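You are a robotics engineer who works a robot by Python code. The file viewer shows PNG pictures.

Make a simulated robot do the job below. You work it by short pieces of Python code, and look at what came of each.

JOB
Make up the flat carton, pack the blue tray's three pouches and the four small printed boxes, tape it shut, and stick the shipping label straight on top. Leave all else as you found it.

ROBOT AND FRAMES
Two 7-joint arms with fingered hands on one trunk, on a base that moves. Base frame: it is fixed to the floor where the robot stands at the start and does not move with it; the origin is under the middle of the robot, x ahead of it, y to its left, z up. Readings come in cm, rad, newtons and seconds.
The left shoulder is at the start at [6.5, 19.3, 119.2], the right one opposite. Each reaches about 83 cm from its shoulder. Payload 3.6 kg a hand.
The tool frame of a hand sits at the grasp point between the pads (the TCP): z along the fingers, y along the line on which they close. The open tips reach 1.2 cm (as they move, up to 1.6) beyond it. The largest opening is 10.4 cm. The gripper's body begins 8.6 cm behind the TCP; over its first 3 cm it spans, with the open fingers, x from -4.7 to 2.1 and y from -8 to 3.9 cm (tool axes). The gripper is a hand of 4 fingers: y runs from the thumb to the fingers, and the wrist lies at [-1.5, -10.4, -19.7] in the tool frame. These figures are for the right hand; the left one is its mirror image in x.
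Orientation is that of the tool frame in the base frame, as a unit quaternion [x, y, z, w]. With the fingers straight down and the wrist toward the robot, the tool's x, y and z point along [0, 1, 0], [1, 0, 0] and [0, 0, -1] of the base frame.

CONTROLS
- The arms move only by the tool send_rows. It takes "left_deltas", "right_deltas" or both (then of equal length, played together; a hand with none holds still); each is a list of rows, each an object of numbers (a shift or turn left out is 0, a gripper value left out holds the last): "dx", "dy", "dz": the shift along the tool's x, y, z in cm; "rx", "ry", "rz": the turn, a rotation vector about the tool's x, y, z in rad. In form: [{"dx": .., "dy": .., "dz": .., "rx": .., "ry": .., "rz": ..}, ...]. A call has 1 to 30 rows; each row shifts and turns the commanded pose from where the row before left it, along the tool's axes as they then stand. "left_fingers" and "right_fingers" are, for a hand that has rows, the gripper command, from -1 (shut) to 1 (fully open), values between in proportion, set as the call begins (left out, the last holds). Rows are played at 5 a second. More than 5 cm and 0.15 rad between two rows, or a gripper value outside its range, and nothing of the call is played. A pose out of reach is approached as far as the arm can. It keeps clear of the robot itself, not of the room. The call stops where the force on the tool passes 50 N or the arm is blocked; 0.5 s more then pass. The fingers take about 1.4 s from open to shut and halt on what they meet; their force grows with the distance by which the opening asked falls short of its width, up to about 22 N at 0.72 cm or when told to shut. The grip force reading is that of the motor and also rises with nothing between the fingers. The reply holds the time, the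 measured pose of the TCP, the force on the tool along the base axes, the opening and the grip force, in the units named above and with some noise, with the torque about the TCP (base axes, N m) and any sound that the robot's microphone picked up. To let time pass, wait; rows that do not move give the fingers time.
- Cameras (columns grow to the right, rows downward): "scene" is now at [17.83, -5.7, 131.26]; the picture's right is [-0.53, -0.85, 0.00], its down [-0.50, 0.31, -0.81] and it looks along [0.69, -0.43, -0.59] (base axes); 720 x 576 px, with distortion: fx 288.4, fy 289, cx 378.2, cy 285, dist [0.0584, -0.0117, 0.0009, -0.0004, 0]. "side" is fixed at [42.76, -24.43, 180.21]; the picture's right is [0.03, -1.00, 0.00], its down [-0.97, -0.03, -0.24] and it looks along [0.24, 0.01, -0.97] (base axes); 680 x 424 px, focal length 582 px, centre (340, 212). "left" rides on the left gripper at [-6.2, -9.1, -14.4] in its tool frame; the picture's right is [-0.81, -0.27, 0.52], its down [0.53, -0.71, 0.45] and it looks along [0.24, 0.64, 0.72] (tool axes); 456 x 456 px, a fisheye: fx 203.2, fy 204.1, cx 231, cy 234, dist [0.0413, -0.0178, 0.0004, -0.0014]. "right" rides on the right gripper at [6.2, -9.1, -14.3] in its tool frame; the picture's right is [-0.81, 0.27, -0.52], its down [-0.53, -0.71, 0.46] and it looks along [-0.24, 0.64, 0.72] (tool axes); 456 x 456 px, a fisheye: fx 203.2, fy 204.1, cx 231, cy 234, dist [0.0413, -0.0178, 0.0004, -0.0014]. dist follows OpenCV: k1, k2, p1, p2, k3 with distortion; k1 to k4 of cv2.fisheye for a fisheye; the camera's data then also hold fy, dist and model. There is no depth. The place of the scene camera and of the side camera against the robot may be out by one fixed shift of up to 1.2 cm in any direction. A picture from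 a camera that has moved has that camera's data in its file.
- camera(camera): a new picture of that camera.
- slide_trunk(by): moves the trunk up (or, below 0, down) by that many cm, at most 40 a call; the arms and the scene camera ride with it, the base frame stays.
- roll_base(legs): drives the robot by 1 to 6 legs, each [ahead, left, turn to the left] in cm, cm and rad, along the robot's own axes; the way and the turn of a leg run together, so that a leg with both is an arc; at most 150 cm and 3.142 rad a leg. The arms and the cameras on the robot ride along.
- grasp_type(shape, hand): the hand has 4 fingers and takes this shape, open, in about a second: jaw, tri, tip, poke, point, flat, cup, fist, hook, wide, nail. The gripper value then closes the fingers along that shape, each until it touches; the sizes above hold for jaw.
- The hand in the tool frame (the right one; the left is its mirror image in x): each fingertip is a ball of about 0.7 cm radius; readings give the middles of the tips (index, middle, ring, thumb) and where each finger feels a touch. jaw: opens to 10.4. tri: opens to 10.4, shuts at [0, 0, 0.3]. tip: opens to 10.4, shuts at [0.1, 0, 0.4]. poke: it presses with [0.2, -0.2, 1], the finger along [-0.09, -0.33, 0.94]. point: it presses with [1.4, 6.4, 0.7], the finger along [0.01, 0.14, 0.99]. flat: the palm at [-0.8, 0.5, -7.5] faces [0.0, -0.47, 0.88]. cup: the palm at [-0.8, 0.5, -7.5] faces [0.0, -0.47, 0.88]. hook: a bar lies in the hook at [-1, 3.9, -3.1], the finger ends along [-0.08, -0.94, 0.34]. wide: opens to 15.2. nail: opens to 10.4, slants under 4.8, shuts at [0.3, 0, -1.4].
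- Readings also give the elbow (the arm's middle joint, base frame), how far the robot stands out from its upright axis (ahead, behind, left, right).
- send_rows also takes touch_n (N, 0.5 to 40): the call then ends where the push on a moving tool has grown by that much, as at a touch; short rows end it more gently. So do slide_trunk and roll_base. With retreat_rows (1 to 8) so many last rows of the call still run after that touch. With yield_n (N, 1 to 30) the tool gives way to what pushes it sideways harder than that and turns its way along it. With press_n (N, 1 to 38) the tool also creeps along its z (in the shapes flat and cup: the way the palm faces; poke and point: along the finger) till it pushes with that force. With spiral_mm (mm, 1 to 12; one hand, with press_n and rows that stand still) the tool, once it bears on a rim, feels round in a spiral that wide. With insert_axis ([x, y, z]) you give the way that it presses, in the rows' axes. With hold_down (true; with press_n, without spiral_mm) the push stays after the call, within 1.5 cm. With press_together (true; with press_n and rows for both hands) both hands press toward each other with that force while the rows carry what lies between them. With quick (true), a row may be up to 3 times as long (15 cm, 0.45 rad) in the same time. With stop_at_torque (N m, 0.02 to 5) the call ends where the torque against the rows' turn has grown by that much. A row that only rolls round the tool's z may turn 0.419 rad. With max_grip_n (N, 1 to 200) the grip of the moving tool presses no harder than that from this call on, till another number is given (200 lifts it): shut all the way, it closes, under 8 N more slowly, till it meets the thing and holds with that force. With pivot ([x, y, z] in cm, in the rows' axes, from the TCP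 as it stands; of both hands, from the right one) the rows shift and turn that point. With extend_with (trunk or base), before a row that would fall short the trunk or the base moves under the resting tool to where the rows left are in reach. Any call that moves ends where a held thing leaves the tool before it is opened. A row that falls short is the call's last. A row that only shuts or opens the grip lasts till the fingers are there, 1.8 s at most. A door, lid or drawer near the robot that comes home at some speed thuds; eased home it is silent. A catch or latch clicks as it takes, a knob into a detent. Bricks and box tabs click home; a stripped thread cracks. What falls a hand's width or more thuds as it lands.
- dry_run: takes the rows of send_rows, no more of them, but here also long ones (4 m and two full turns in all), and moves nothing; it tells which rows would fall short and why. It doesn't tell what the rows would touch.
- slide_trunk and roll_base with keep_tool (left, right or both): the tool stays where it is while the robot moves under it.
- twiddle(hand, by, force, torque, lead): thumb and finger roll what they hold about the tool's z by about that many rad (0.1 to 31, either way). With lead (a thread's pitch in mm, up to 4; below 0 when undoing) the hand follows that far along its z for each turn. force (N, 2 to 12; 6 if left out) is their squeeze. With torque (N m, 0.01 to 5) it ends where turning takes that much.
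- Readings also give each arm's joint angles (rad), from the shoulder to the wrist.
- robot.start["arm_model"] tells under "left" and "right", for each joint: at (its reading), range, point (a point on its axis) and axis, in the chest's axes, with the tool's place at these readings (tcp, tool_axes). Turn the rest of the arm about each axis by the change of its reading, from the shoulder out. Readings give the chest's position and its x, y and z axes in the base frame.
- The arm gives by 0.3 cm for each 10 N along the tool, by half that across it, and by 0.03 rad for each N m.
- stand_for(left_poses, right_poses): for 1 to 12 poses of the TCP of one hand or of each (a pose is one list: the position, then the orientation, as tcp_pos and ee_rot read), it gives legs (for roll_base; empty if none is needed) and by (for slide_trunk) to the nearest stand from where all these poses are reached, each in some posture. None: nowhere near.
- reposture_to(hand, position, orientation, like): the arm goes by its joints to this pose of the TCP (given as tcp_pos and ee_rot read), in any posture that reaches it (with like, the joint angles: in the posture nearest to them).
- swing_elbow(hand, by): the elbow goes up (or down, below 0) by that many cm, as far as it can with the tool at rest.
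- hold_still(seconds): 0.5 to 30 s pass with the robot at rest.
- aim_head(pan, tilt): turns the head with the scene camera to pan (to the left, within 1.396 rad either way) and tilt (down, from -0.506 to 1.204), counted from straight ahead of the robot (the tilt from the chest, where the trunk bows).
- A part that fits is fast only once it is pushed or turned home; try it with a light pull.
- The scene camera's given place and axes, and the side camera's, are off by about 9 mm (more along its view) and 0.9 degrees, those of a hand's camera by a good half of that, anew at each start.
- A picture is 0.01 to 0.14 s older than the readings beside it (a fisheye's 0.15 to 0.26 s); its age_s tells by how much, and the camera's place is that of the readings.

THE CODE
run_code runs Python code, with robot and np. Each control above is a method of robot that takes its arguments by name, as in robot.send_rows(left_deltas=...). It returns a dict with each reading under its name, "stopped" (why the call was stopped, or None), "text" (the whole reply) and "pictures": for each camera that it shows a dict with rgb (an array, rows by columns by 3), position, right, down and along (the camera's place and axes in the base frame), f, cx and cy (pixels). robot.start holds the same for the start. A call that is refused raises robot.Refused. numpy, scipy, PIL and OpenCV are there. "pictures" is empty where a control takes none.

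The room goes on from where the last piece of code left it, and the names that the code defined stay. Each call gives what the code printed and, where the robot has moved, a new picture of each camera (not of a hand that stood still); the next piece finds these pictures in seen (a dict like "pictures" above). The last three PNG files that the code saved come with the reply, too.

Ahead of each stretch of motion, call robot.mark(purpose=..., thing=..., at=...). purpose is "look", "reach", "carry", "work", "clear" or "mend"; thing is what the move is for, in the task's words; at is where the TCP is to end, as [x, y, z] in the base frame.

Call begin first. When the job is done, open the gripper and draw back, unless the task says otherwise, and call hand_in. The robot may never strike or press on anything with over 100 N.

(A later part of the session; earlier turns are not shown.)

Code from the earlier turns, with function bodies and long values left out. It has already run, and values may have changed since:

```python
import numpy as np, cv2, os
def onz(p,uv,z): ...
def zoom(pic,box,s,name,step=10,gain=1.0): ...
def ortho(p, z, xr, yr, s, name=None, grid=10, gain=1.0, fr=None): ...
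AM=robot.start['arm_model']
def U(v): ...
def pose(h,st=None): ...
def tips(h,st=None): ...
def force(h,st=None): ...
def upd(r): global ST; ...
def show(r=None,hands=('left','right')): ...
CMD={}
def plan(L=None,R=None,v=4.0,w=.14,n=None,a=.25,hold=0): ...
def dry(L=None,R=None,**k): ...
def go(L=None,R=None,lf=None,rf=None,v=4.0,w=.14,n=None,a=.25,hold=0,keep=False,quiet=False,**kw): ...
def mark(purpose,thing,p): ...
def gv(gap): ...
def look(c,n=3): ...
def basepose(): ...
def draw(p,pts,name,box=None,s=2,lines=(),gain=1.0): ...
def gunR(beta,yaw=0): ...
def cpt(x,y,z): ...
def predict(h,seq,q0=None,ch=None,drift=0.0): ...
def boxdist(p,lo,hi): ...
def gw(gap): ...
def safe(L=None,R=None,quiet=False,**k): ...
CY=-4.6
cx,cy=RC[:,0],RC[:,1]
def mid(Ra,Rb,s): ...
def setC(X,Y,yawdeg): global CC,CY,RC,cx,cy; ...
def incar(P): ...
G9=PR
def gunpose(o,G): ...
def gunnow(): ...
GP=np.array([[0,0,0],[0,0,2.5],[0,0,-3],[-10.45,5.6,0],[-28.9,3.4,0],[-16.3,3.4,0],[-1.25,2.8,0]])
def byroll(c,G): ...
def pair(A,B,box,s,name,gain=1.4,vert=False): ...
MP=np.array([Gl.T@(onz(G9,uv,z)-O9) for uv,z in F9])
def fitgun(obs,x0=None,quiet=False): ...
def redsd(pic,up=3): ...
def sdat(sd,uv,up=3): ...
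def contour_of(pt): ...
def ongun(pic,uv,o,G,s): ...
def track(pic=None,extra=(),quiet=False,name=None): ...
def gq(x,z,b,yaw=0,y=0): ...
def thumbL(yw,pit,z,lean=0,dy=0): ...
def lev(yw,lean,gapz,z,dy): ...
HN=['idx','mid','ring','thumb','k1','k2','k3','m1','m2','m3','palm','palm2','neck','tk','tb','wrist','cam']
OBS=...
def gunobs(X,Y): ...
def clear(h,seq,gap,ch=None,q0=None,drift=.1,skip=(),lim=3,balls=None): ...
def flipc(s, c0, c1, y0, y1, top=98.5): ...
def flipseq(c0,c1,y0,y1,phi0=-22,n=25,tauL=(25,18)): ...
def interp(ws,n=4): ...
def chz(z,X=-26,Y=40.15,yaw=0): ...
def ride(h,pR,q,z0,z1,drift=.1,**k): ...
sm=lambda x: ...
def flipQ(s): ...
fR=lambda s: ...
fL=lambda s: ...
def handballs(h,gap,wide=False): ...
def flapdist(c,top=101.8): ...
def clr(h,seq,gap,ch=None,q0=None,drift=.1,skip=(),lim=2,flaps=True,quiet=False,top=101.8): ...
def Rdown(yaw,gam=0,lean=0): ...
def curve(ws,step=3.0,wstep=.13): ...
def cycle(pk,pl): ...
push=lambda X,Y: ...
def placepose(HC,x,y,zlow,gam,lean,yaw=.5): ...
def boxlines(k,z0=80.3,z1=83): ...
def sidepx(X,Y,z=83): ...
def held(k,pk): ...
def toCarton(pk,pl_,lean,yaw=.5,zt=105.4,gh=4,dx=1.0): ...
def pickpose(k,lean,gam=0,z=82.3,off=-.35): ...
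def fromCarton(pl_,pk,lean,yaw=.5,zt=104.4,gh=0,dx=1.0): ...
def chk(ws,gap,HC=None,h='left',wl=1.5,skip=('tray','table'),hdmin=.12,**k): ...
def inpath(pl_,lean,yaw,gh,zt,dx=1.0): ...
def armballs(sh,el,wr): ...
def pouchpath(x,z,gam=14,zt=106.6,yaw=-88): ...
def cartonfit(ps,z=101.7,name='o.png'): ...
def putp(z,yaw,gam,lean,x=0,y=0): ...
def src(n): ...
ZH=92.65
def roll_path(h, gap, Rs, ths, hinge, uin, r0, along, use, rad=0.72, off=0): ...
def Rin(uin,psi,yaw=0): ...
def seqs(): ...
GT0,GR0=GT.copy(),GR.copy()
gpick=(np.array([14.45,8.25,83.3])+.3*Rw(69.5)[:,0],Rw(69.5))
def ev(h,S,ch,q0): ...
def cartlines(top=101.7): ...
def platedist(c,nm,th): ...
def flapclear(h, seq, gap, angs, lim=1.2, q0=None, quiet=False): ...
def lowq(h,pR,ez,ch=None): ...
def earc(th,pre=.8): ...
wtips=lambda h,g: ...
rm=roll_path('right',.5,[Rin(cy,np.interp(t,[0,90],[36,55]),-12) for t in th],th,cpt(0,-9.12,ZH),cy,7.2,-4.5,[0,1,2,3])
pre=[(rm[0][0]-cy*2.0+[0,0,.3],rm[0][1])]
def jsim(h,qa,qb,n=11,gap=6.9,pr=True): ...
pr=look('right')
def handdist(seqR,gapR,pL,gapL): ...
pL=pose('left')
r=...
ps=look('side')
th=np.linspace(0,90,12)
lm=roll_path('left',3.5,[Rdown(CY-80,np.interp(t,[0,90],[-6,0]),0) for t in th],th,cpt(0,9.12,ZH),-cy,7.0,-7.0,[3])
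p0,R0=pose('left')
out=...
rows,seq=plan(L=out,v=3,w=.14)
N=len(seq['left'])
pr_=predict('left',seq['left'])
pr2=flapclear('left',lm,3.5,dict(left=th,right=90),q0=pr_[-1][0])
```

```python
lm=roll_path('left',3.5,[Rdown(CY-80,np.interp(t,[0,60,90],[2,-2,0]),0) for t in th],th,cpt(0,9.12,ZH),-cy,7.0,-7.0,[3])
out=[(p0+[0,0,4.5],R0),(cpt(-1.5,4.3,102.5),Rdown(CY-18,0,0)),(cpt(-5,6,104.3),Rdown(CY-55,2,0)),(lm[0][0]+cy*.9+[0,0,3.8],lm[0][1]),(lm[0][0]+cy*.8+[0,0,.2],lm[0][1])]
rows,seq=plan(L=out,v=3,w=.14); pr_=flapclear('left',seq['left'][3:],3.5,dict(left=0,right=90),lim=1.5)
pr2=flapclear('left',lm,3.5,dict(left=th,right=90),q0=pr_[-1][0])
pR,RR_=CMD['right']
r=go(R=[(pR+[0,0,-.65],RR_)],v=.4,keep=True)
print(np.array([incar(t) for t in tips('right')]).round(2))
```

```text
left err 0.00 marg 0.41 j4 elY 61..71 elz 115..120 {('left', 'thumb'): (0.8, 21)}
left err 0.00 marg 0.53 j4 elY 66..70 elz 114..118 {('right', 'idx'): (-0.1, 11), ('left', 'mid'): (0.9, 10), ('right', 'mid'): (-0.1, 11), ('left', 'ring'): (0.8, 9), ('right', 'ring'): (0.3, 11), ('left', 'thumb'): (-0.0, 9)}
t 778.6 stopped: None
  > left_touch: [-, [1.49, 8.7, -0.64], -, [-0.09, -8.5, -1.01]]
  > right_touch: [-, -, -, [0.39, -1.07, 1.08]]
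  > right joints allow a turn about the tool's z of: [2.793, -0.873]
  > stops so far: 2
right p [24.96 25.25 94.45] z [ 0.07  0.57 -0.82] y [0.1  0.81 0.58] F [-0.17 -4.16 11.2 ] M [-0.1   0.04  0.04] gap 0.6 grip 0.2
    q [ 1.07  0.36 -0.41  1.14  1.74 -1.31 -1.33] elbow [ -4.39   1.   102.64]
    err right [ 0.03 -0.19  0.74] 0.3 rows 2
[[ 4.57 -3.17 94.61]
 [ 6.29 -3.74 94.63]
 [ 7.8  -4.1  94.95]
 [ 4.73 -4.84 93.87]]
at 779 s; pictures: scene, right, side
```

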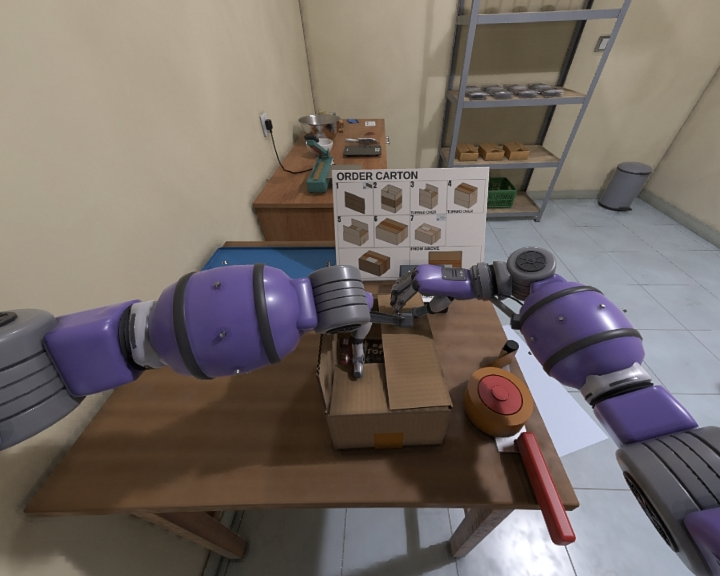

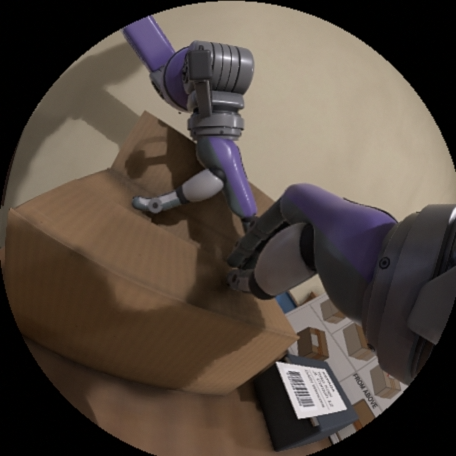

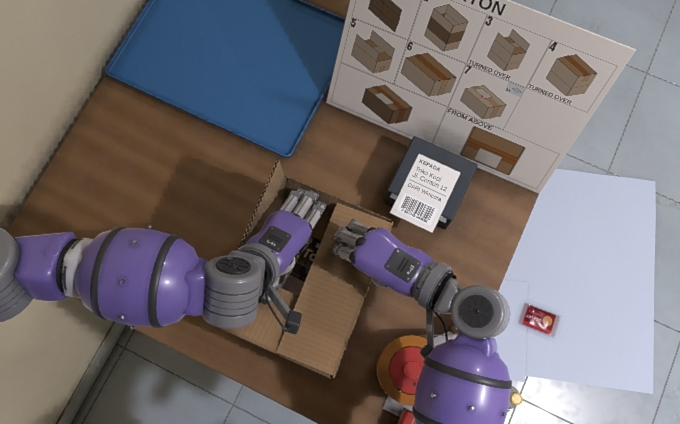

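```python
pR,RR_=CMD['right']
rows,seq=plan(L=out[:2],v=2.5); pr_=flapclear('left',seq['left'][2:],15.1,dict(left=0,right=90),lim=1.5); print(handdist([pose('right')]*len(seq['left']),.5,seq['left'],15.1))
mark('reach','left top flap',lm[0][0])
r=go(L=[out[0],(cpt(0,4.0,99.5),Rdown(CY-8,0,0))],R=[(pR+[0,0,-.3]-cy*.15,RR_)],v=2.5,keep=True)
if not r['stopped']:
    r=go(L=out[1:],lf=gw(3.5),v=2.6,w=.14,keep=True); show(r,['right'])
print(np.array([incar(t) for t in tips('left')]).round(2))
```

```text
left err 0.00 marg 0.46 j4 elY 62..65 elz 115..118 {}
(3.7, 'k1', 'm1', 0)
t 782.0 stopped: None
  > right_touch: [-, -, -, [0.39, -0.98, 1.14]]
  > left joints allow a turn about the tool's z of: [3.665, -2.094]
  > right joints allow a turn about the tool's z of: [4.189, -0.873]
  > stops so far: 2
left p [19.53 33.09 99.06] z [-0.01 -0.   -1.  ] y [ 1.   -0.06 -0.01] F [ 0.03 -0.54  0.9 ] M [ 0.02 -0.01  0.02] gap 15.11 grip 0.0
    q [ 1.66  0.53 -1.41  1.95  0.74 -1.51  1.31] elbow [  1.35  62.94 116.46]
right p [24.98 25.27 94.5 ] z [ 0.07  0.58 -0.81] y [0.1  0.81 0.58] F [-2.4 -1.  18.6] M [-0.    0.12  0.01] gap 0.64 grip 0.0
    q [ 1.07  0.37 -0.44  1.14  1.77 -1.3  -1.34] elbow [ -4.43   1.   103.02]
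    err left [ 0.23 -0.09 -0.44] 0.9 rows 5
    err right [ 0.04 -0.02  1.09] 0.7 rows 5
t 785.1 stopped: None
  > right_touch: [-, -, -, [0.39, -1.07, 1.21]]
  > left joints allow a turn about the tool's z of: [2.967, -2.793]
  > stops so far: 2
left p [12.62 37.01 99.68] z [-0.02  0.03 -1.  ] y [ 0.26 -0.97 -0.04] F [-0.13  0.05  0.4 ] M [-0.03 -0.    0.02] gap 3.47 grip 0.0
    q [ 1.62  0.84 -1.32  1.97  1.54 -1.08 -0.26] elbow [ -4.08  70.73 117.59]
    err left [ 0.22  0.14 -0.35] 0.5 rows 12
t 785.1 stopped: None
  > right_touch: [-, -, -, [0.39, -1.07, 1.21]]
  > left joints allow a turn about the tool's z of: [2.967, -2.793]
  > stops so far: 2
right p [24.89 25.41 94.52] z [ 0.07  0.58 -0.81] y [0.1  0.81 0.58] F [-2.09 -0.96 18.9 ] M [-0.06  0.1  -0.01] gap 0.52 grip 0.1
    q [ 1.07  0.37 -0.44  1.13  1.77 -1.3  -1.34] elbow [ -4.33   0.39 103.15]
[[-6.47  5.79 99.16]
 [-4.83  6.25 99.16]
 [-3.16  6.4  99.64]
 [-6.76 10.94 99.51]]
at 786 s; pictures: scene, right, left, side
```

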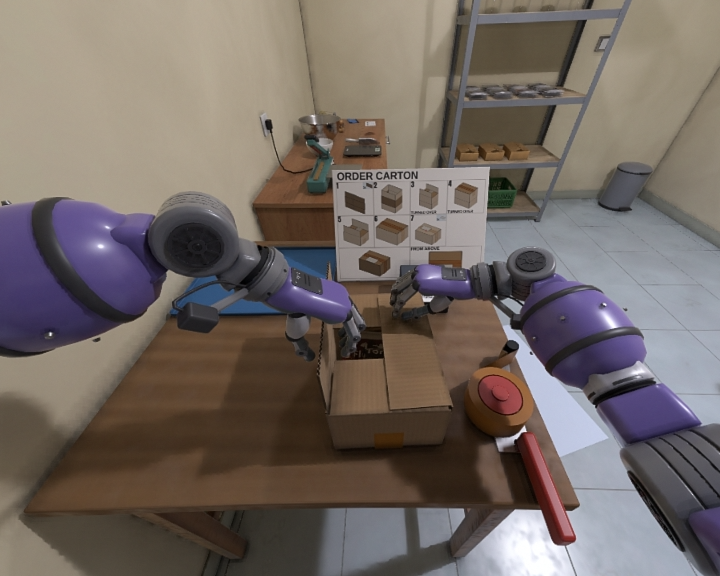

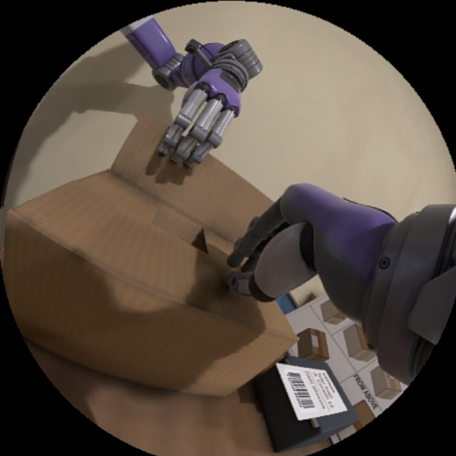

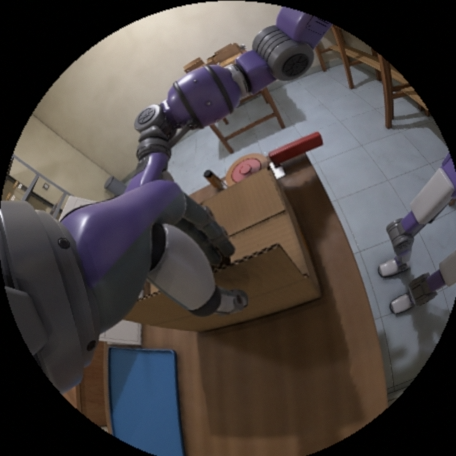

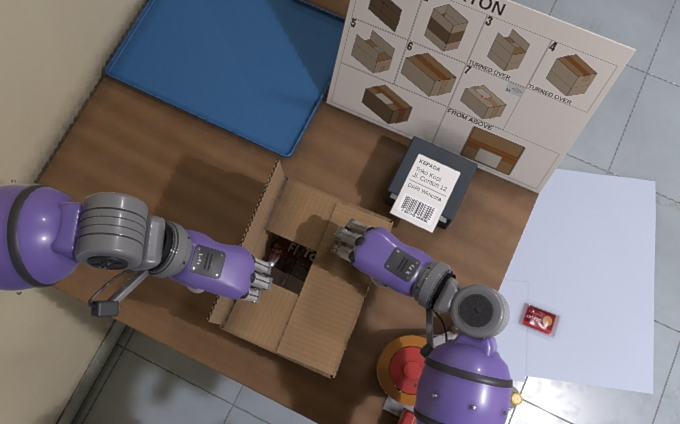

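```python
CMD.pop('left',None)
mark('work','left top flap',lm[-1][0])
r=go(L=lm+[(lm[-1][0]+[0,0,-.3],lm[-1][1])],v=1.0,w=.06,keep=True); show(r,['right'])
print(np.array([incar(t) for t in tips('left')]).round(2))
ps=look('side'); ortho(ps,92.8,(2,40),(10,45),24,'a.png',grid=2,gain=1.5)
pc=look('scene'); zoom(pc,(300,250,480,460),4.5,'b.png',gain=1.4)
```

```text
t 789.9 stopped: None
  > left_touch: [[-0.86, 2.49, 1.27], [0.78, 2.25, 1.29], -, [-0.37, -2.42, 1.2]]
  > right_touch: [-, -, -, [0.35, -1.17, 1.19]]
  > left joints allow a turn about the tool's z of: [2.967, -2.793]
  > stops so far: 2
left p [13.17 29.22 94.09] z [-0.   -0.01 -1.  ] y [ 0.26 -0.97  0.  ] F [-0.55  2.61  9.8 ] M [ 0.1   0.06 -0.04] gap 3.33 grip 0.1
    q [ 1.54  0.63 -1.4   1.86  1.34 -0.96 -0.15] elbow [ -1.16  65.56 113.93]
    err left [ 0.12 -0.17  0.6 ] 0.4 rows 14
t 789.9 stopped: None
  > left_touch: [[-0.86, 2.49, 1.27], [0.78, 2.25, 1.29], -, [-0.37, -2.42, 1.2]]
  > right_touch: [-, -, -, [0.35, -1.17, 1.19]]
  > left joints allow a turn about the tool's z of: [2.967, -2.793]
  > stops so far: 2
right p [24.89 25.41 94.48] z [ 0.07  0.58 -0.81] y [0.1  0.81 0.58] F [-2.81  0.13 17.7 ] M [-0.    0.14 -0.01] gap 0.59 grip 0.1
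    q [ 1.07  0.37 -0.44  1.13  1.77 -1.3  -1.34] elbow [ -4.33   0.39 103.15]
[[-6.69 -1.8  93.7 ]
 [-4.95 -1.57 93.67]
 [-3.29 -1.4  94.16]
 [-6.74  2.61 93.88]]
at 792 s; pictures: scene, right, left, side, a.png, b.png
```

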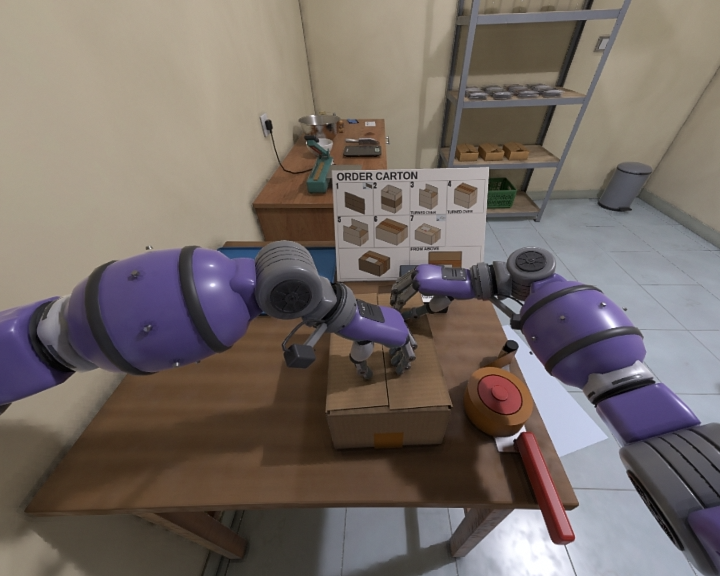

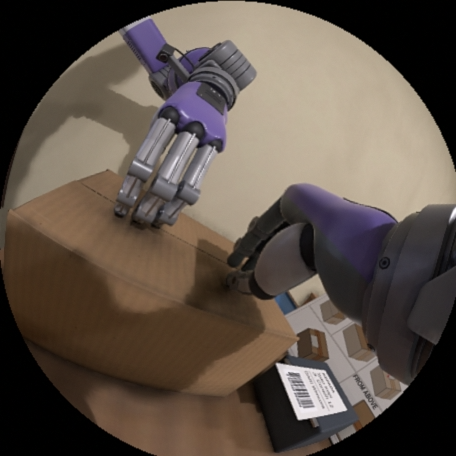

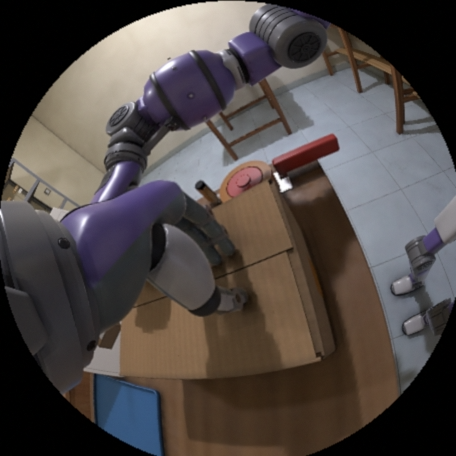

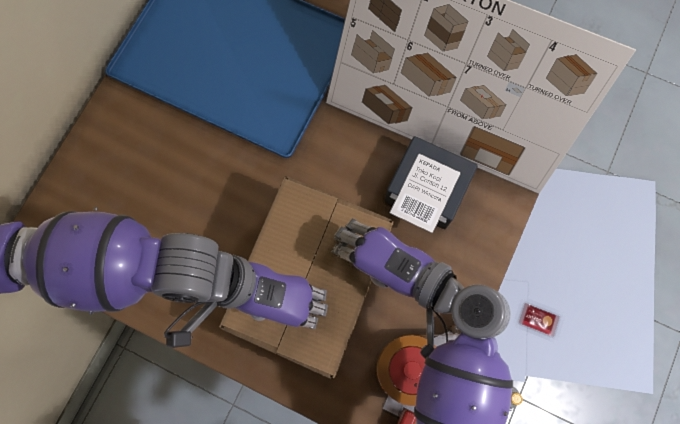

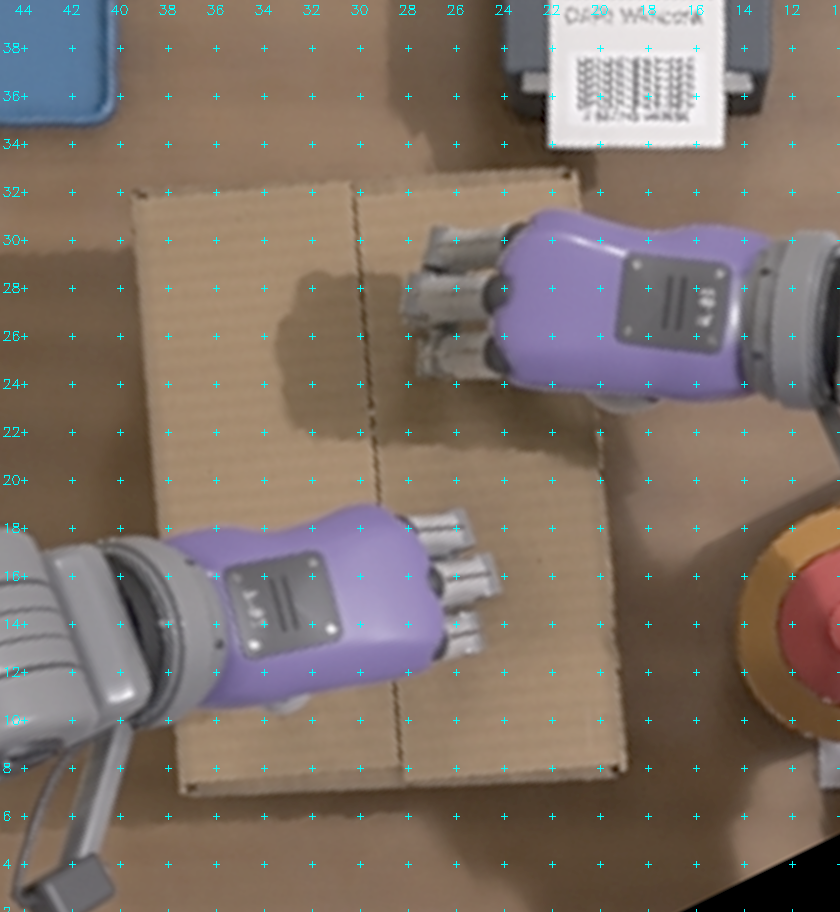

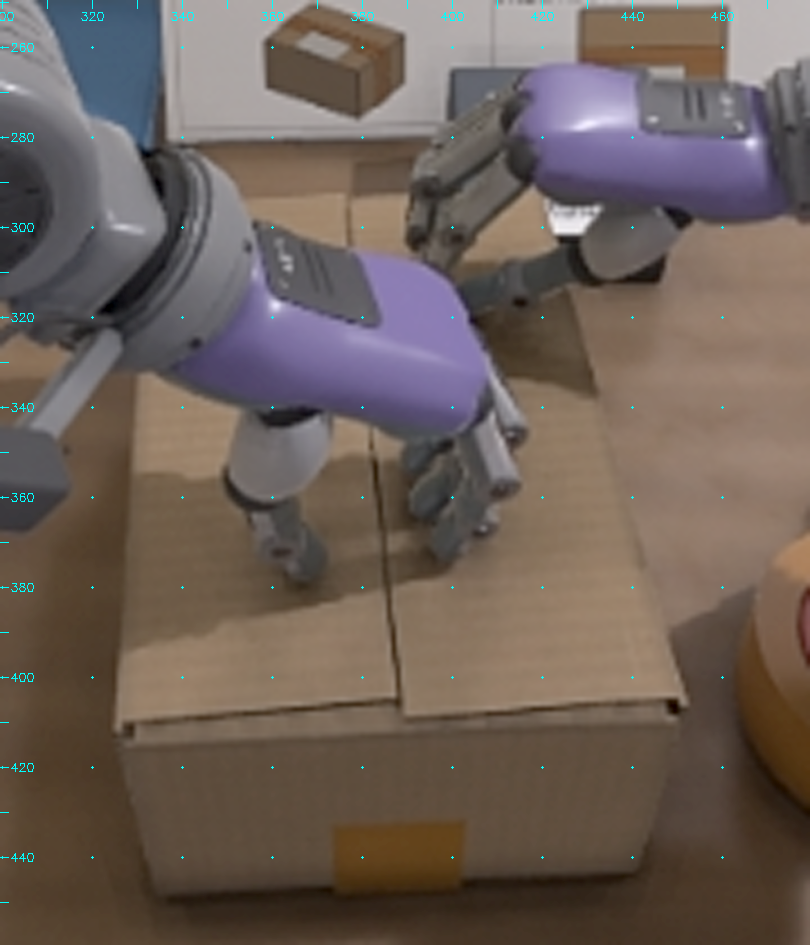

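```python
setC(19.75,29.25,4.7)
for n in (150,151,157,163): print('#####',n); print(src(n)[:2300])
```

```text
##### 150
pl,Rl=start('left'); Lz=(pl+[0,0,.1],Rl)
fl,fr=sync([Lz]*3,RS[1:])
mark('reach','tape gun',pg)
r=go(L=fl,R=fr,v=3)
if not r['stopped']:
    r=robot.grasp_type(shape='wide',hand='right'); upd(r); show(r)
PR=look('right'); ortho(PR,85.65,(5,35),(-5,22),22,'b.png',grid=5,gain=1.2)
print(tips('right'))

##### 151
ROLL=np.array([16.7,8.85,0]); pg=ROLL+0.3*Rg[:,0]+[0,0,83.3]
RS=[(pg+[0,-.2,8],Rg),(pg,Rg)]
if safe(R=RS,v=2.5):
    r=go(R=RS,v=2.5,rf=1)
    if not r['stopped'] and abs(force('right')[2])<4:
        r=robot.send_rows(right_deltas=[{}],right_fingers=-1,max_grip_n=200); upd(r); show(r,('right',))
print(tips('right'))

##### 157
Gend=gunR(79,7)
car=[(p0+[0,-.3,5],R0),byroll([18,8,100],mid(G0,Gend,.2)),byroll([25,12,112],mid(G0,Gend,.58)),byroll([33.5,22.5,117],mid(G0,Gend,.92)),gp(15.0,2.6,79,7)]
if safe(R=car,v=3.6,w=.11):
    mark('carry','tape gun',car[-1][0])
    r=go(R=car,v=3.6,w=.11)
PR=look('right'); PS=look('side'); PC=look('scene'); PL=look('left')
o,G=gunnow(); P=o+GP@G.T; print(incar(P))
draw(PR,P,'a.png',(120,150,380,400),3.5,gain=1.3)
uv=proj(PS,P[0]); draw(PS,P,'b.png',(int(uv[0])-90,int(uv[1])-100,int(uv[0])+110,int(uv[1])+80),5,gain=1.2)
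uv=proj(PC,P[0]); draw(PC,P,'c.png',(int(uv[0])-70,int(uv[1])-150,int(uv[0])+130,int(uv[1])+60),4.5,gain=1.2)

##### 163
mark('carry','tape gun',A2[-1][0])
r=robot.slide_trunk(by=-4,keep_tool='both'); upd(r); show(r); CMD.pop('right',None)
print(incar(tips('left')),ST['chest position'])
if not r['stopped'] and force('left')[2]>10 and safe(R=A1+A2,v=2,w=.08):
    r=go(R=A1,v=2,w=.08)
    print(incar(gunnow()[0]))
at 792 s; pictures: none, as the robot has not moved
```

```python
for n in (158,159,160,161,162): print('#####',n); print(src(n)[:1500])
pc=look('scene',5); zoom(pc,(450,320,600,560),4,'a.png',gain=1.3)
pl=look('left',5); zoom(pl,(180,120,350,220),6,'b.png',gain=1.3)
print(GP,MP,GT0,GR0)
```

```text
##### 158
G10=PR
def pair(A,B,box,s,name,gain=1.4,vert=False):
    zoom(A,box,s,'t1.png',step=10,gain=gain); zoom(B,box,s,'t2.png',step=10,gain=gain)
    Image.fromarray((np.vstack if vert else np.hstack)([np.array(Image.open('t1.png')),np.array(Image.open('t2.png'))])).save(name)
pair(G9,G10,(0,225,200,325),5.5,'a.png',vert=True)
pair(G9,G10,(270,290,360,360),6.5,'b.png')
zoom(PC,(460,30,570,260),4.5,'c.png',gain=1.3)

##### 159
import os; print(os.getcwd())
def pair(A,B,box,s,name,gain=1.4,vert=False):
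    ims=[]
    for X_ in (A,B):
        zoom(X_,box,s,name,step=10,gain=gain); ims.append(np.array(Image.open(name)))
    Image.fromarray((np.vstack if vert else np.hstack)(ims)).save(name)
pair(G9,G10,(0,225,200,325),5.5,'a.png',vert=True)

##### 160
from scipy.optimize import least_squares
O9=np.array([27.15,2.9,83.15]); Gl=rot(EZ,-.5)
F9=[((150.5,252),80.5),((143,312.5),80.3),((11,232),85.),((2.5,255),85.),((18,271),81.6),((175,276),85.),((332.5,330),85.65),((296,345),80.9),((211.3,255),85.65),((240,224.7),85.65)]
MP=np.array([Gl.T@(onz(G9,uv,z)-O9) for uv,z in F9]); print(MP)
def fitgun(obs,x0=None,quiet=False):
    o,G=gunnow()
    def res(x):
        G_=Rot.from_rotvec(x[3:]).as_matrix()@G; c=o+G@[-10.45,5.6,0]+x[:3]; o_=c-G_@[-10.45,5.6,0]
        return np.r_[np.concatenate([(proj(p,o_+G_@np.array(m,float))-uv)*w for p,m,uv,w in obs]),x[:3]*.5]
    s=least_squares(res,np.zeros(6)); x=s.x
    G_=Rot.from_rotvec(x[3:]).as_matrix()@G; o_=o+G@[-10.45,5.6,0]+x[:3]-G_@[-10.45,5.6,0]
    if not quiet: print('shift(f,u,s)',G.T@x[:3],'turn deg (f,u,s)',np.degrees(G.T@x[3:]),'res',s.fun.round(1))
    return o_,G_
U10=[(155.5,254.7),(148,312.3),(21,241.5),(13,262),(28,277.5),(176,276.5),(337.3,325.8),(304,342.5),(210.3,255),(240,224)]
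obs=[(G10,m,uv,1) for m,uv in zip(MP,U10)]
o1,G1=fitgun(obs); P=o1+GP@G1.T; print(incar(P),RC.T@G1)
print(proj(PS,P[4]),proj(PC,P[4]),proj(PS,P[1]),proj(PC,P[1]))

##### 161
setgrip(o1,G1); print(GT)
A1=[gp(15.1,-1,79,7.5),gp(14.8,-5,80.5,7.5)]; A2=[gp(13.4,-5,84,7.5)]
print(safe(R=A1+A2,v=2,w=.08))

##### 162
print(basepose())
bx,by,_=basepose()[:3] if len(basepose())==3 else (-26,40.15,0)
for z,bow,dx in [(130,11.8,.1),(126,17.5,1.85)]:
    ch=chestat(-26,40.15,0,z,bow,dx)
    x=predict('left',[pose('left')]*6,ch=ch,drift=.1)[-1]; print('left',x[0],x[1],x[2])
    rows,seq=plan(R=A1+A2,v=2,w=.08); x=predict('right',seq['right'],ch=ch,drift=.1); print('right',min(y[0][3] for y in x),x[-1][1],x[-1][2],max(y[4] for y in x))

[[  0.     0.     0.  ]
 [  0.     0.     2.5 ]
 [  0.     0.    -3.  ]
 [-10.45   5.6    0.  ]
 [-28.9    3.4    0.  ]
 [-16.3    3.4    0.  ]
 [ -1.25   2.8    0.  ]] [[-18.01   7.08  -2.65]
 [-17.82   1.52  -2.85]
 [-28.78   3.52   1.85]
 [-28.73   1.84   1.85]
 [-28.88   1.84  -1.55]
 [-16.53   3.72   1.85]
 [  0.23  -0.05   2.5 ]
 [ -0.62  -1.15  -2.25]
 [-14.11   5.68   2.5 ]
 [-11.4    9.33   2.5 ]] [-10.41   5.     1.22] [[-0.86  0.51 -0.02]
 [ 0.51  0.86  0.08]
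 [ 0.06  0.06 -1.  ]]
at 792 s; pictures: a.png, b.png
```

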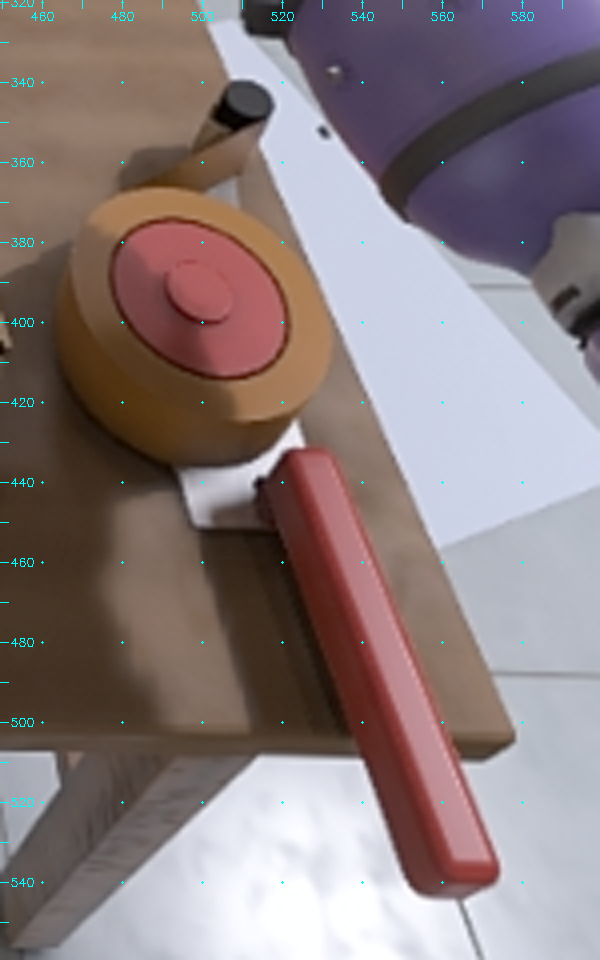

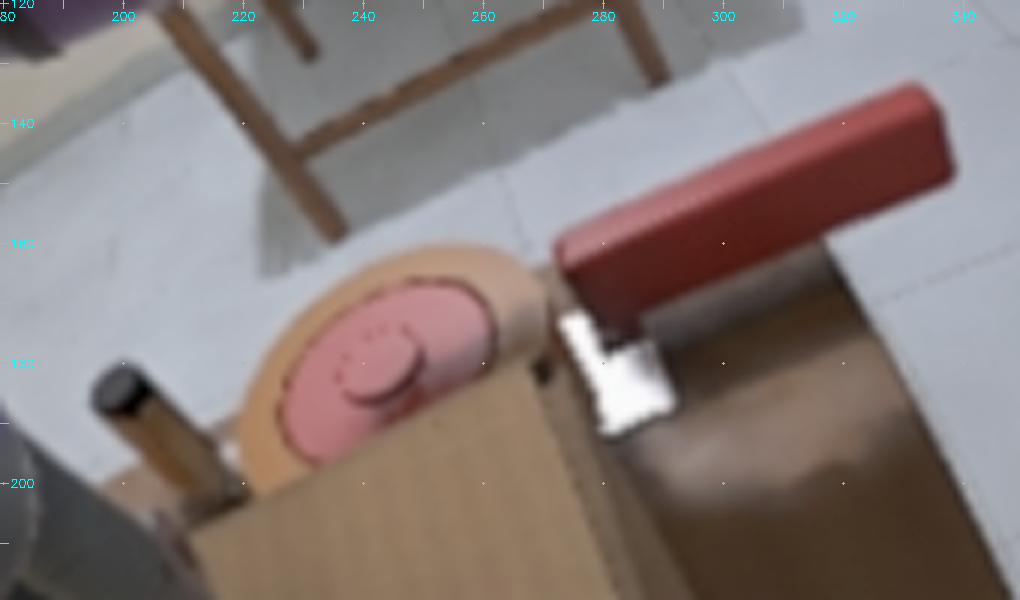

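```python
print(onz(pc,(499.5,392),86.6), onz(pc,(511,345),85.65))
p0,R0=pose('right'); Rg=gpick[1]; pg=gpick[0]
RS=[(p0+[0,-1.2,2.2],R0),(np.array([21,16.5,98.]),mid(R0,Rg,.5)),(pg+[0,-.2,10],Rg)]
CMD.pop('right',None)
ok=safe(R=RS,v=3)
rows,seq=plan(R=RS+[(pg,Rg)],v=3); pr_=predict('right',seq['right']); print(pr_[-1][0].round(2),pr_[-1][2].round(0)); print(handdist(seq['right'],.5,pose('left'),3.4))
if ok:
    mark('work','long top flaps',pose('left')[0]-[0,0,.3])
    r=robot.send_rows(left_deltas=[{'dz':.2},{},{}],press_n=17,hold_down=True); upd(r); show(r); CMD.clear()
    if not r['stopped']:
        mark('reach','tape gun',pg)
        r=go(R=RS,v=3,rf=gv(10.4))
        if not r['stopped']:
            r=robot.grasp_type(shape='wide',hand='right'); upd(r); show(r)
PR=look('right'); ortho(PR,85.65,(2,32),(-5,22),26,'b.png',grid=2,gain=1.2)
print(tips('right'))
```

```text
[13.89  8.76 86.6 ] [24.72  2.75 85.65]
right clear {'carton': (8.5, 'forearm', 0)} end elbow [[-14.0, -14.0, 108.0], [-14.0, -14.0, 109.0]] q [ 0.9   0.98 -0.54  1.83  1.51 -1.25 -0.72]
[ 0.73  0.84 -0.53  1.65  1.39 -1.15 -0.9 ] [-15. -11. 104.]
(5.4, 'k1', 'm3', 1)
t 792.4 stopped: None
  > left_mean force: [-0.27, -4.26, 17.45]
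  > left_still pressing with: 17
  > left_touch: [-, -, -, [-0.38, -2.8, 1.33]]
  > right_mean force: [-1.78, 1.61, 18.23]
  > right_touch: [-, -, -, [0.44, -1.09, 1.21]]
  > left joints allow a turn about the tool's z of: [2.967, -2.793]
  > stops so far: 2
left p [13.14 28.95 94.04] z [-0. -0. -1.] y [ 0.26 -0.97  0.  ] F [ 2.16 -3.96 17.2 ] M [ 0.37  0.17 -0.01] gap 3.52 grip 0.1
    q [ 1.54  0.62 -1.4   1.86  1.33 -0.96 -0.14] elbow [ -1.11  64.89 113.74]
right p [24.85 25.41 94.49] z [ 0.07  0.58 -0.81] y [0.1  0.81 0.58] F [-2.7   0.84 18.2 ] M [-0.02  0.12  0.01] gap 0.57 grip 0.0
    q [ 1.07  0.37 -0.44  1.13  1.77 -1.3  -1.34] elbow [ -4.33   0.39 103.15]
t 795.5 stopped: None
  > left_still pressing with: 17
  > left_touch: [[-1.04, 2.48, 1.23], [0.89, 2.15, 1.19], -, [-0.5, -2.8, 1.08]]
  > right joints allow a turn about the tool's z of: [1.92, -2.618]
  > stops so far: 2
right p [14.32  7.89 92.46] z [-0.   -0.02 -1.  ] y [ 0.35  0.94 -0.02] F [ 0.11  0.71 -0.4 ] M [0.01 0.   0.  ] gap 9.79 grip 0.1
    q [ 0.83  0.92 -0.46  1.82  1.44 -1.31 -0.73] elbow [-14.08 -13.63 107.43]
    err right [ 0.15 -0.26 -0.84] 1.1 rows 11
t 796.7 stopped: None
  > left_still pressing with: 17
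  > left_touch: [[-1.01, 2.43, 1.26], [0.8, 2.22, 1.24], -, [-0.54, -2.84, 1.14]]
  > stops so far: 2
left p [13.31 29.14 94.11] z [-0.01 -0.01 -1.  ] y [ 0.26 -0.97  0.  ] F [-0.81  1.28 16.5 ] M [0.17 0.13 0.04] gap 3.55 grip 0.6
    q [ 1.53  0.63 -1.39  1.86  1.33 -0.96 -0.14] elbow [ -0.99  65.33 113.98]
right p [14.34  7.92 92.48] z [ 0.   -0.01 -1.  ] y [ 0.35  0.94 -0.01] F [ 0.52 -0.42  0.2 ] M [ 0.06 -0.02  0.03] gap 14.79 grip 0.1
    q [ 0.83  0.92 -0.46  1.82  1.44 -1.31 -0.73] elbow [-14.08 -13.63 107.43]
[[16.67 15.87 93.82]
 [18.3  15.   93.39]
 [19.81 14.42 93.73]
 [11.5   0.13 93.88]]
at 797 s; pictures: scene, right, side, b.png
```

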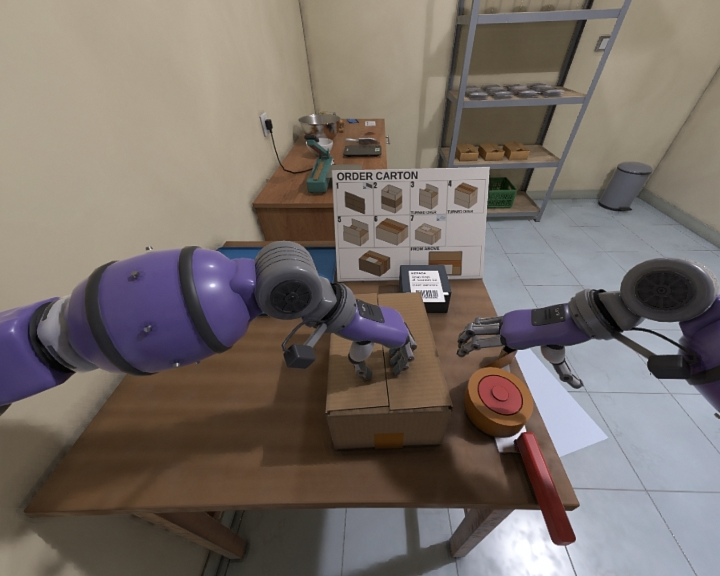

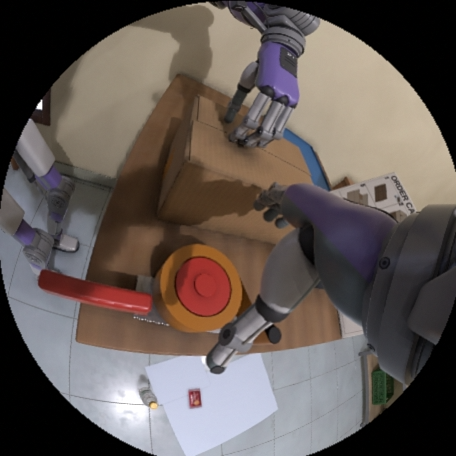

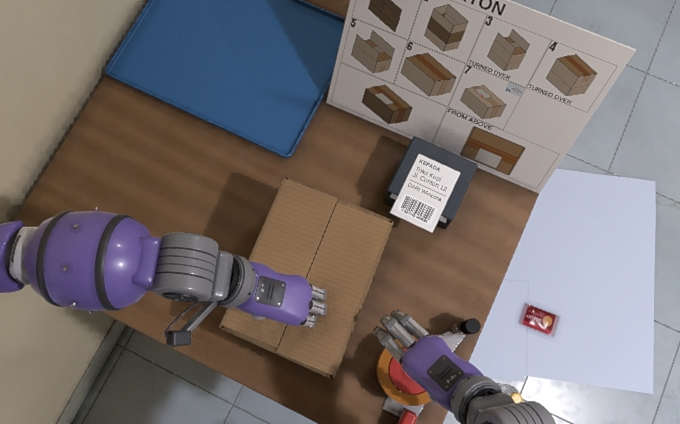

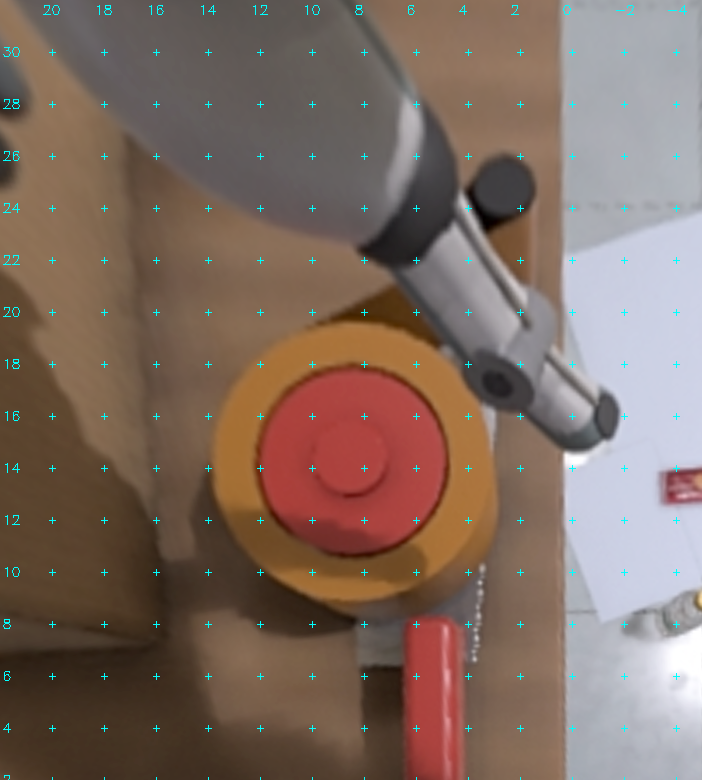

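```python
ROLL=np.array([14.35,8.35,0]); pg=ROLL+0.3*Rg[:,0]+[0,0,83.3]
RS=[(pg+[0,-.2,7],Rg),(pg,Rg)]
if safe(R=RS,v=2.5):
    r=go(R=RS,v=2.5,rf=1)
    if not r['stopped'] and abs(force('right')[2])<4:
        r=robot.send_rows(right_deltas=[{}],right_fingers=-1,max_grip_n=200); upd(r); show(r,('right',))
        r=robot.hold_still(seconds=0.6); upd(r); show(r,('right',))
print(tips('right'))
PR=look('right'); pair(G9,PR,(0,190,400,400),2.4,'a.png',vert=True)
ortho(PR,85.65,(-6,30),(-3,20),26,'b.png',grid=2,gain=1.2)
```

```text
right clear {} end elbow [[-16.0, -11.0, 104.0], [-15.0, -12.0, 105.0]] q [ 0.75  0.87 -0.57  1.66  1.41 -1.12 -0.89]
t 798.3 stopped: None
  > left_still pressing with: 17
  > left_touch: [[-1.04, 2.33, 1.17], [0.91, 2.18, 1.18], -, [-0.58, -2.78, 1.08]]
  > right joints allow a turn about the tool's z of: [3.316, -2.618]
  > stops so far: 2
right p [14.    8.57 83.28] z [ 0. -0. -1.] y [ 0.34  0.94 -0.  ] F [0.45 0.21 0.4 ] M [-0.03  0.02  0.01] gap 15.2 grip 0.0
    q [ 0.72  0.83 -0.51  1.67  1.38 -1.16 -0.9 ] elbow [-15.12 -11.43 104.35]
    err right [-0.07  0.12 -0.02] 0.4 rows 5
t 800.4 stopped: None
  > left_mean force: [-0.46, 1.41, 17.09]
  > left_still pressing with: 17
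  > left_touch: [[-1.02, 2.41, 1.16], -, -, [-0.56, -2.73, 1.1]]
  > right_mean force: [0.48, 0.5, 0.91]
  > right_touch: [[0.51, 4.61, -1.86], [-0.95, 4.55, 0.37], -, [-0.02, -5.91, -1.87]]
  > right joints allow a turn about the tool's z of: [3.316, -2.618]
  > stops so far: 2
right p [14.1   8.71 83.44] z [ 0.  0. -1.] y [0.34 0.94 0.  ] F [0.04 1.34 2.6 ] M [ 0.12 -0.03 -0.04] gap 10.86 grip 0.0
    q [ 0.72  0.84 -0.51  1.67  1.38 -1.16 -0.9 ] elbow [-15.12 -11.43 104.35]
t 801.3 stopped: None
  > left_mean force: [0.52, 1.34, 16.86]
  > left_still pressing with: 17
  > left_touch: [[-0.96, 2.4, 1.21], [0.78, 2.13, 1.06], -, [-0.54, -2.72, 1.13]]
  > right_mean force: [-1.8, -2.05, 7.06]
  > right_touch: [[0.65, 5.12, -1.76], [-1.02, 5.02, 0.55], [-2.57, 4.52, 0.02], [0.2, -5.5, -1.6]]
  > stops so far: 2
right p [14.    8.28 83.65] z [-0.   -0.02 -1.  ] y [ 0.34  0.94 -0.02] F [-1.17 -3.19  7.3 ] M [-0.43  0.13  0.05] gap 10.52 grip 22.6
    q [ 0.73  0.84 -0.51  1.68  1.37 -1.18 -0.89] elbow [-15.13 -11.63 104.28]
[[15.44 14.26 83.45]
 [16.81 13.02 83.16]
 [18.33 11.85 83.56]
 [11.77  2.67 83.74]]
at 802 s; pictures: scene, right, side, a.png, b.png
```

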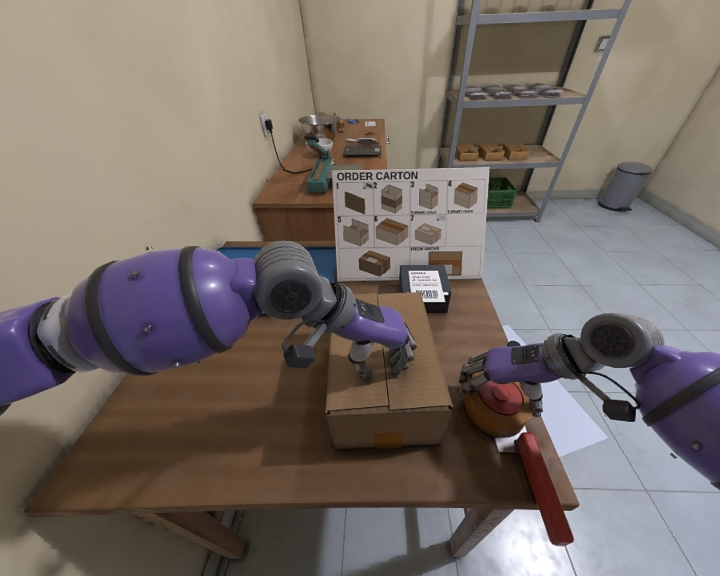

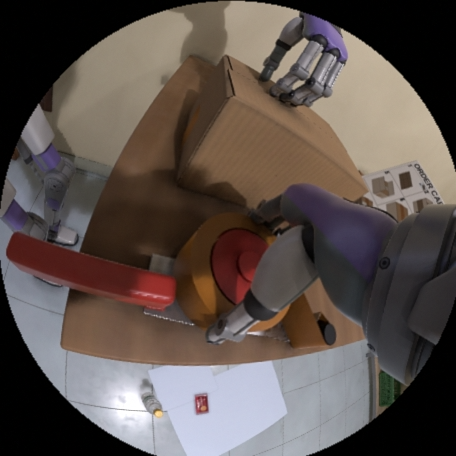

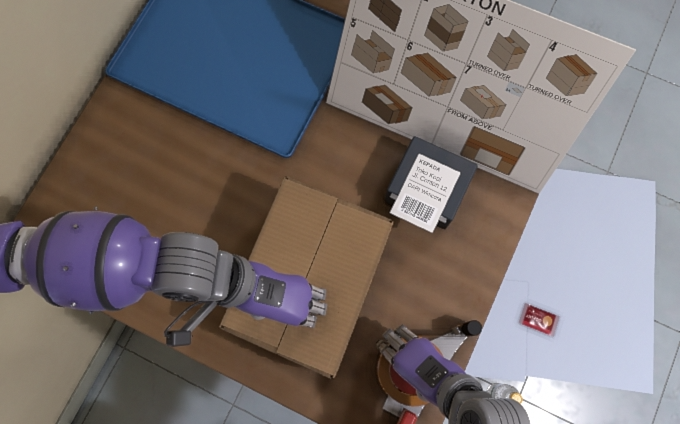

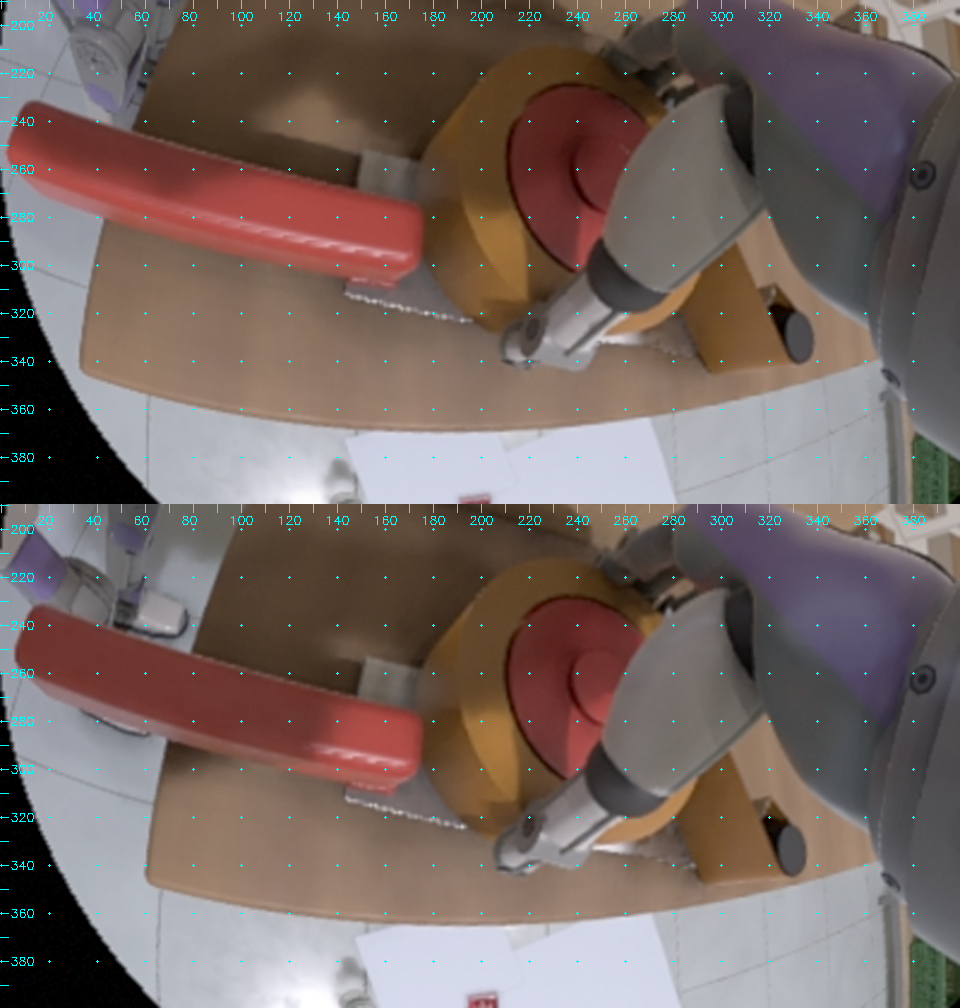

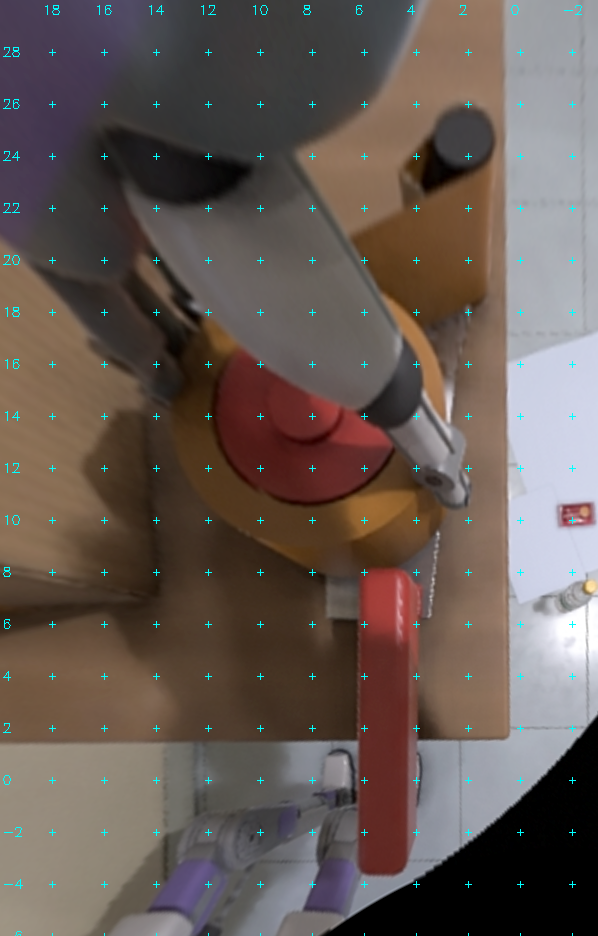

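```python
GT,GR=GT0.copy(),GR0.copy()
for k in ('roll','hub','roller','handle'): OBS.pop(k,None)
GB=[((0,0,s),1.2) for s in (-2.3,0,2.3)]+[((-1.25,2.8,s),.5) for s in (-2.5,0,2.5)]+[((-10.45+4.3*np.cos(a),5.6+4.3*np.sin(a),s),1.1) for a in np.radians(range(0,360,30)) for s in (-1.5,1.5)]+[((f,3.4,0),1.9) for f in (-17,-21,-25,-28)]+[((f,.2,-2.7),.6) for f in (-3,-7,-11,-17)]
def gunclear(seq,lim=2.0,left=None,lgap=3.5):
    best={}; hr=handballs('right',10.4); hl=handballs('left',lgap); pr_=predict('right',seq); rg=np.array(AM['right']['range'])
    pl_,Rl_=left or pose('left'); LB=[(pl_+Rl_@c[:3],c[3]) for c in hl]
    for i,((p,R),(q,sh,el,wr,err)) in enumerate(zip(seq,pr_)):
        G=R@GR.T; o=p-G@GT
        balls=[('roller' if k<3 else 'blade' if k<6 else 'roll' if k<30 else 'handle' if k<34 else 'plate',o+G@np.array(m,float),rr) for k,(m,rr) in enumerate(GB)]+[(n_,p+R@b[:3],b[3]) for n_,b in zip(HN,hr)]+armballs(sh,el,wr)
        for nm,c,rr in balls:
            ds={b:boxdist(c,np.array(lo,float),np.array(hi,float)) for b,(lo,hi) in OBS.items()}
            ds['carton']=boxdist(incar(c),np.array([-12.75,-9.3,80]),np.array([12.75,9.3,92.8]))
            ds['left']=min(np.linalg.norm(c-a)-b for a,b in LB)
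            ds['torso']=c[0]-(basepose()[0]+9) if abs(c[1]-basepose()[1])<17 and nm in('handle','roll') else 99
            for f,v in ds.items():
                if v-rr<best.get((f,nm),(99,))[0]: best[(f,nm)]=(round(float(v-rr),1),i)
    qs=np.array([x[0] for x in pr_]); mar=np.minimum(qs-rg[:,0],rg[:,1]-qs).min(0)
    print('n',len(seq),'err %.2f marg %.2f j%d'%(max(x[4] for x in pr_),mar.min(),mar.argmin()+1),'q',qs[-1].round(2),'el',pr_[-1][2].round(0),{k:v for k,v in best.items() if v[0]<lim})
    return pr_
CMD.pop('right',None)
p0,R0=pose('right'); G0=R0@GR.T; Gend=gunR(79,3.1)
car=[(p0+[0,-.3,5],R0),byroll([17,8,96],mid(G0,Gend,.18)),byroll([25,11,105],mid(G0,Gend,.56)),byroll([34,21,108],mid(G0,Gend,.92)),gq(15.3,95.5,79,-1.6)]
down=[gq(15.2,92,79.5,-1.6),gq(15,87.8,81,-1.6),gq(13.9,87.8,83,-1.6)]
rows,seq=plan(R=car,v=3.6,w=.11); gunclear(seq['right'][2:],3)
rows,seq=plan(R=car+down,v=3.6,w=.11); gunclear(seq['right'][2:],3)
dry(R=car+down,v=3.6,w=.11)
```

```text
Traceback (most recent call last):
  File "code323", line 24, in <module>
    rows,seq=plan(R=car,v=3.6,w=.11); gunclear(seq['right'][2:],3)
                                      ~~~~~~~~^^^^^^^^^^^^^^^^^^^^
  File "code323", line 16, in gunclear
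    if v-rr<best.get((f,nm),(99,))[0]: best[(f,nm)]=(round(float(v-rr),1),i)
       ^^^^^^^^^^^^^^^^^^^^^^^^^^^^^^
ValueError: The truth value of an array with more than one element is ambiguous. Use a.any() or a.all()
at 802 s; pictures: none, as the robot has not moved
```

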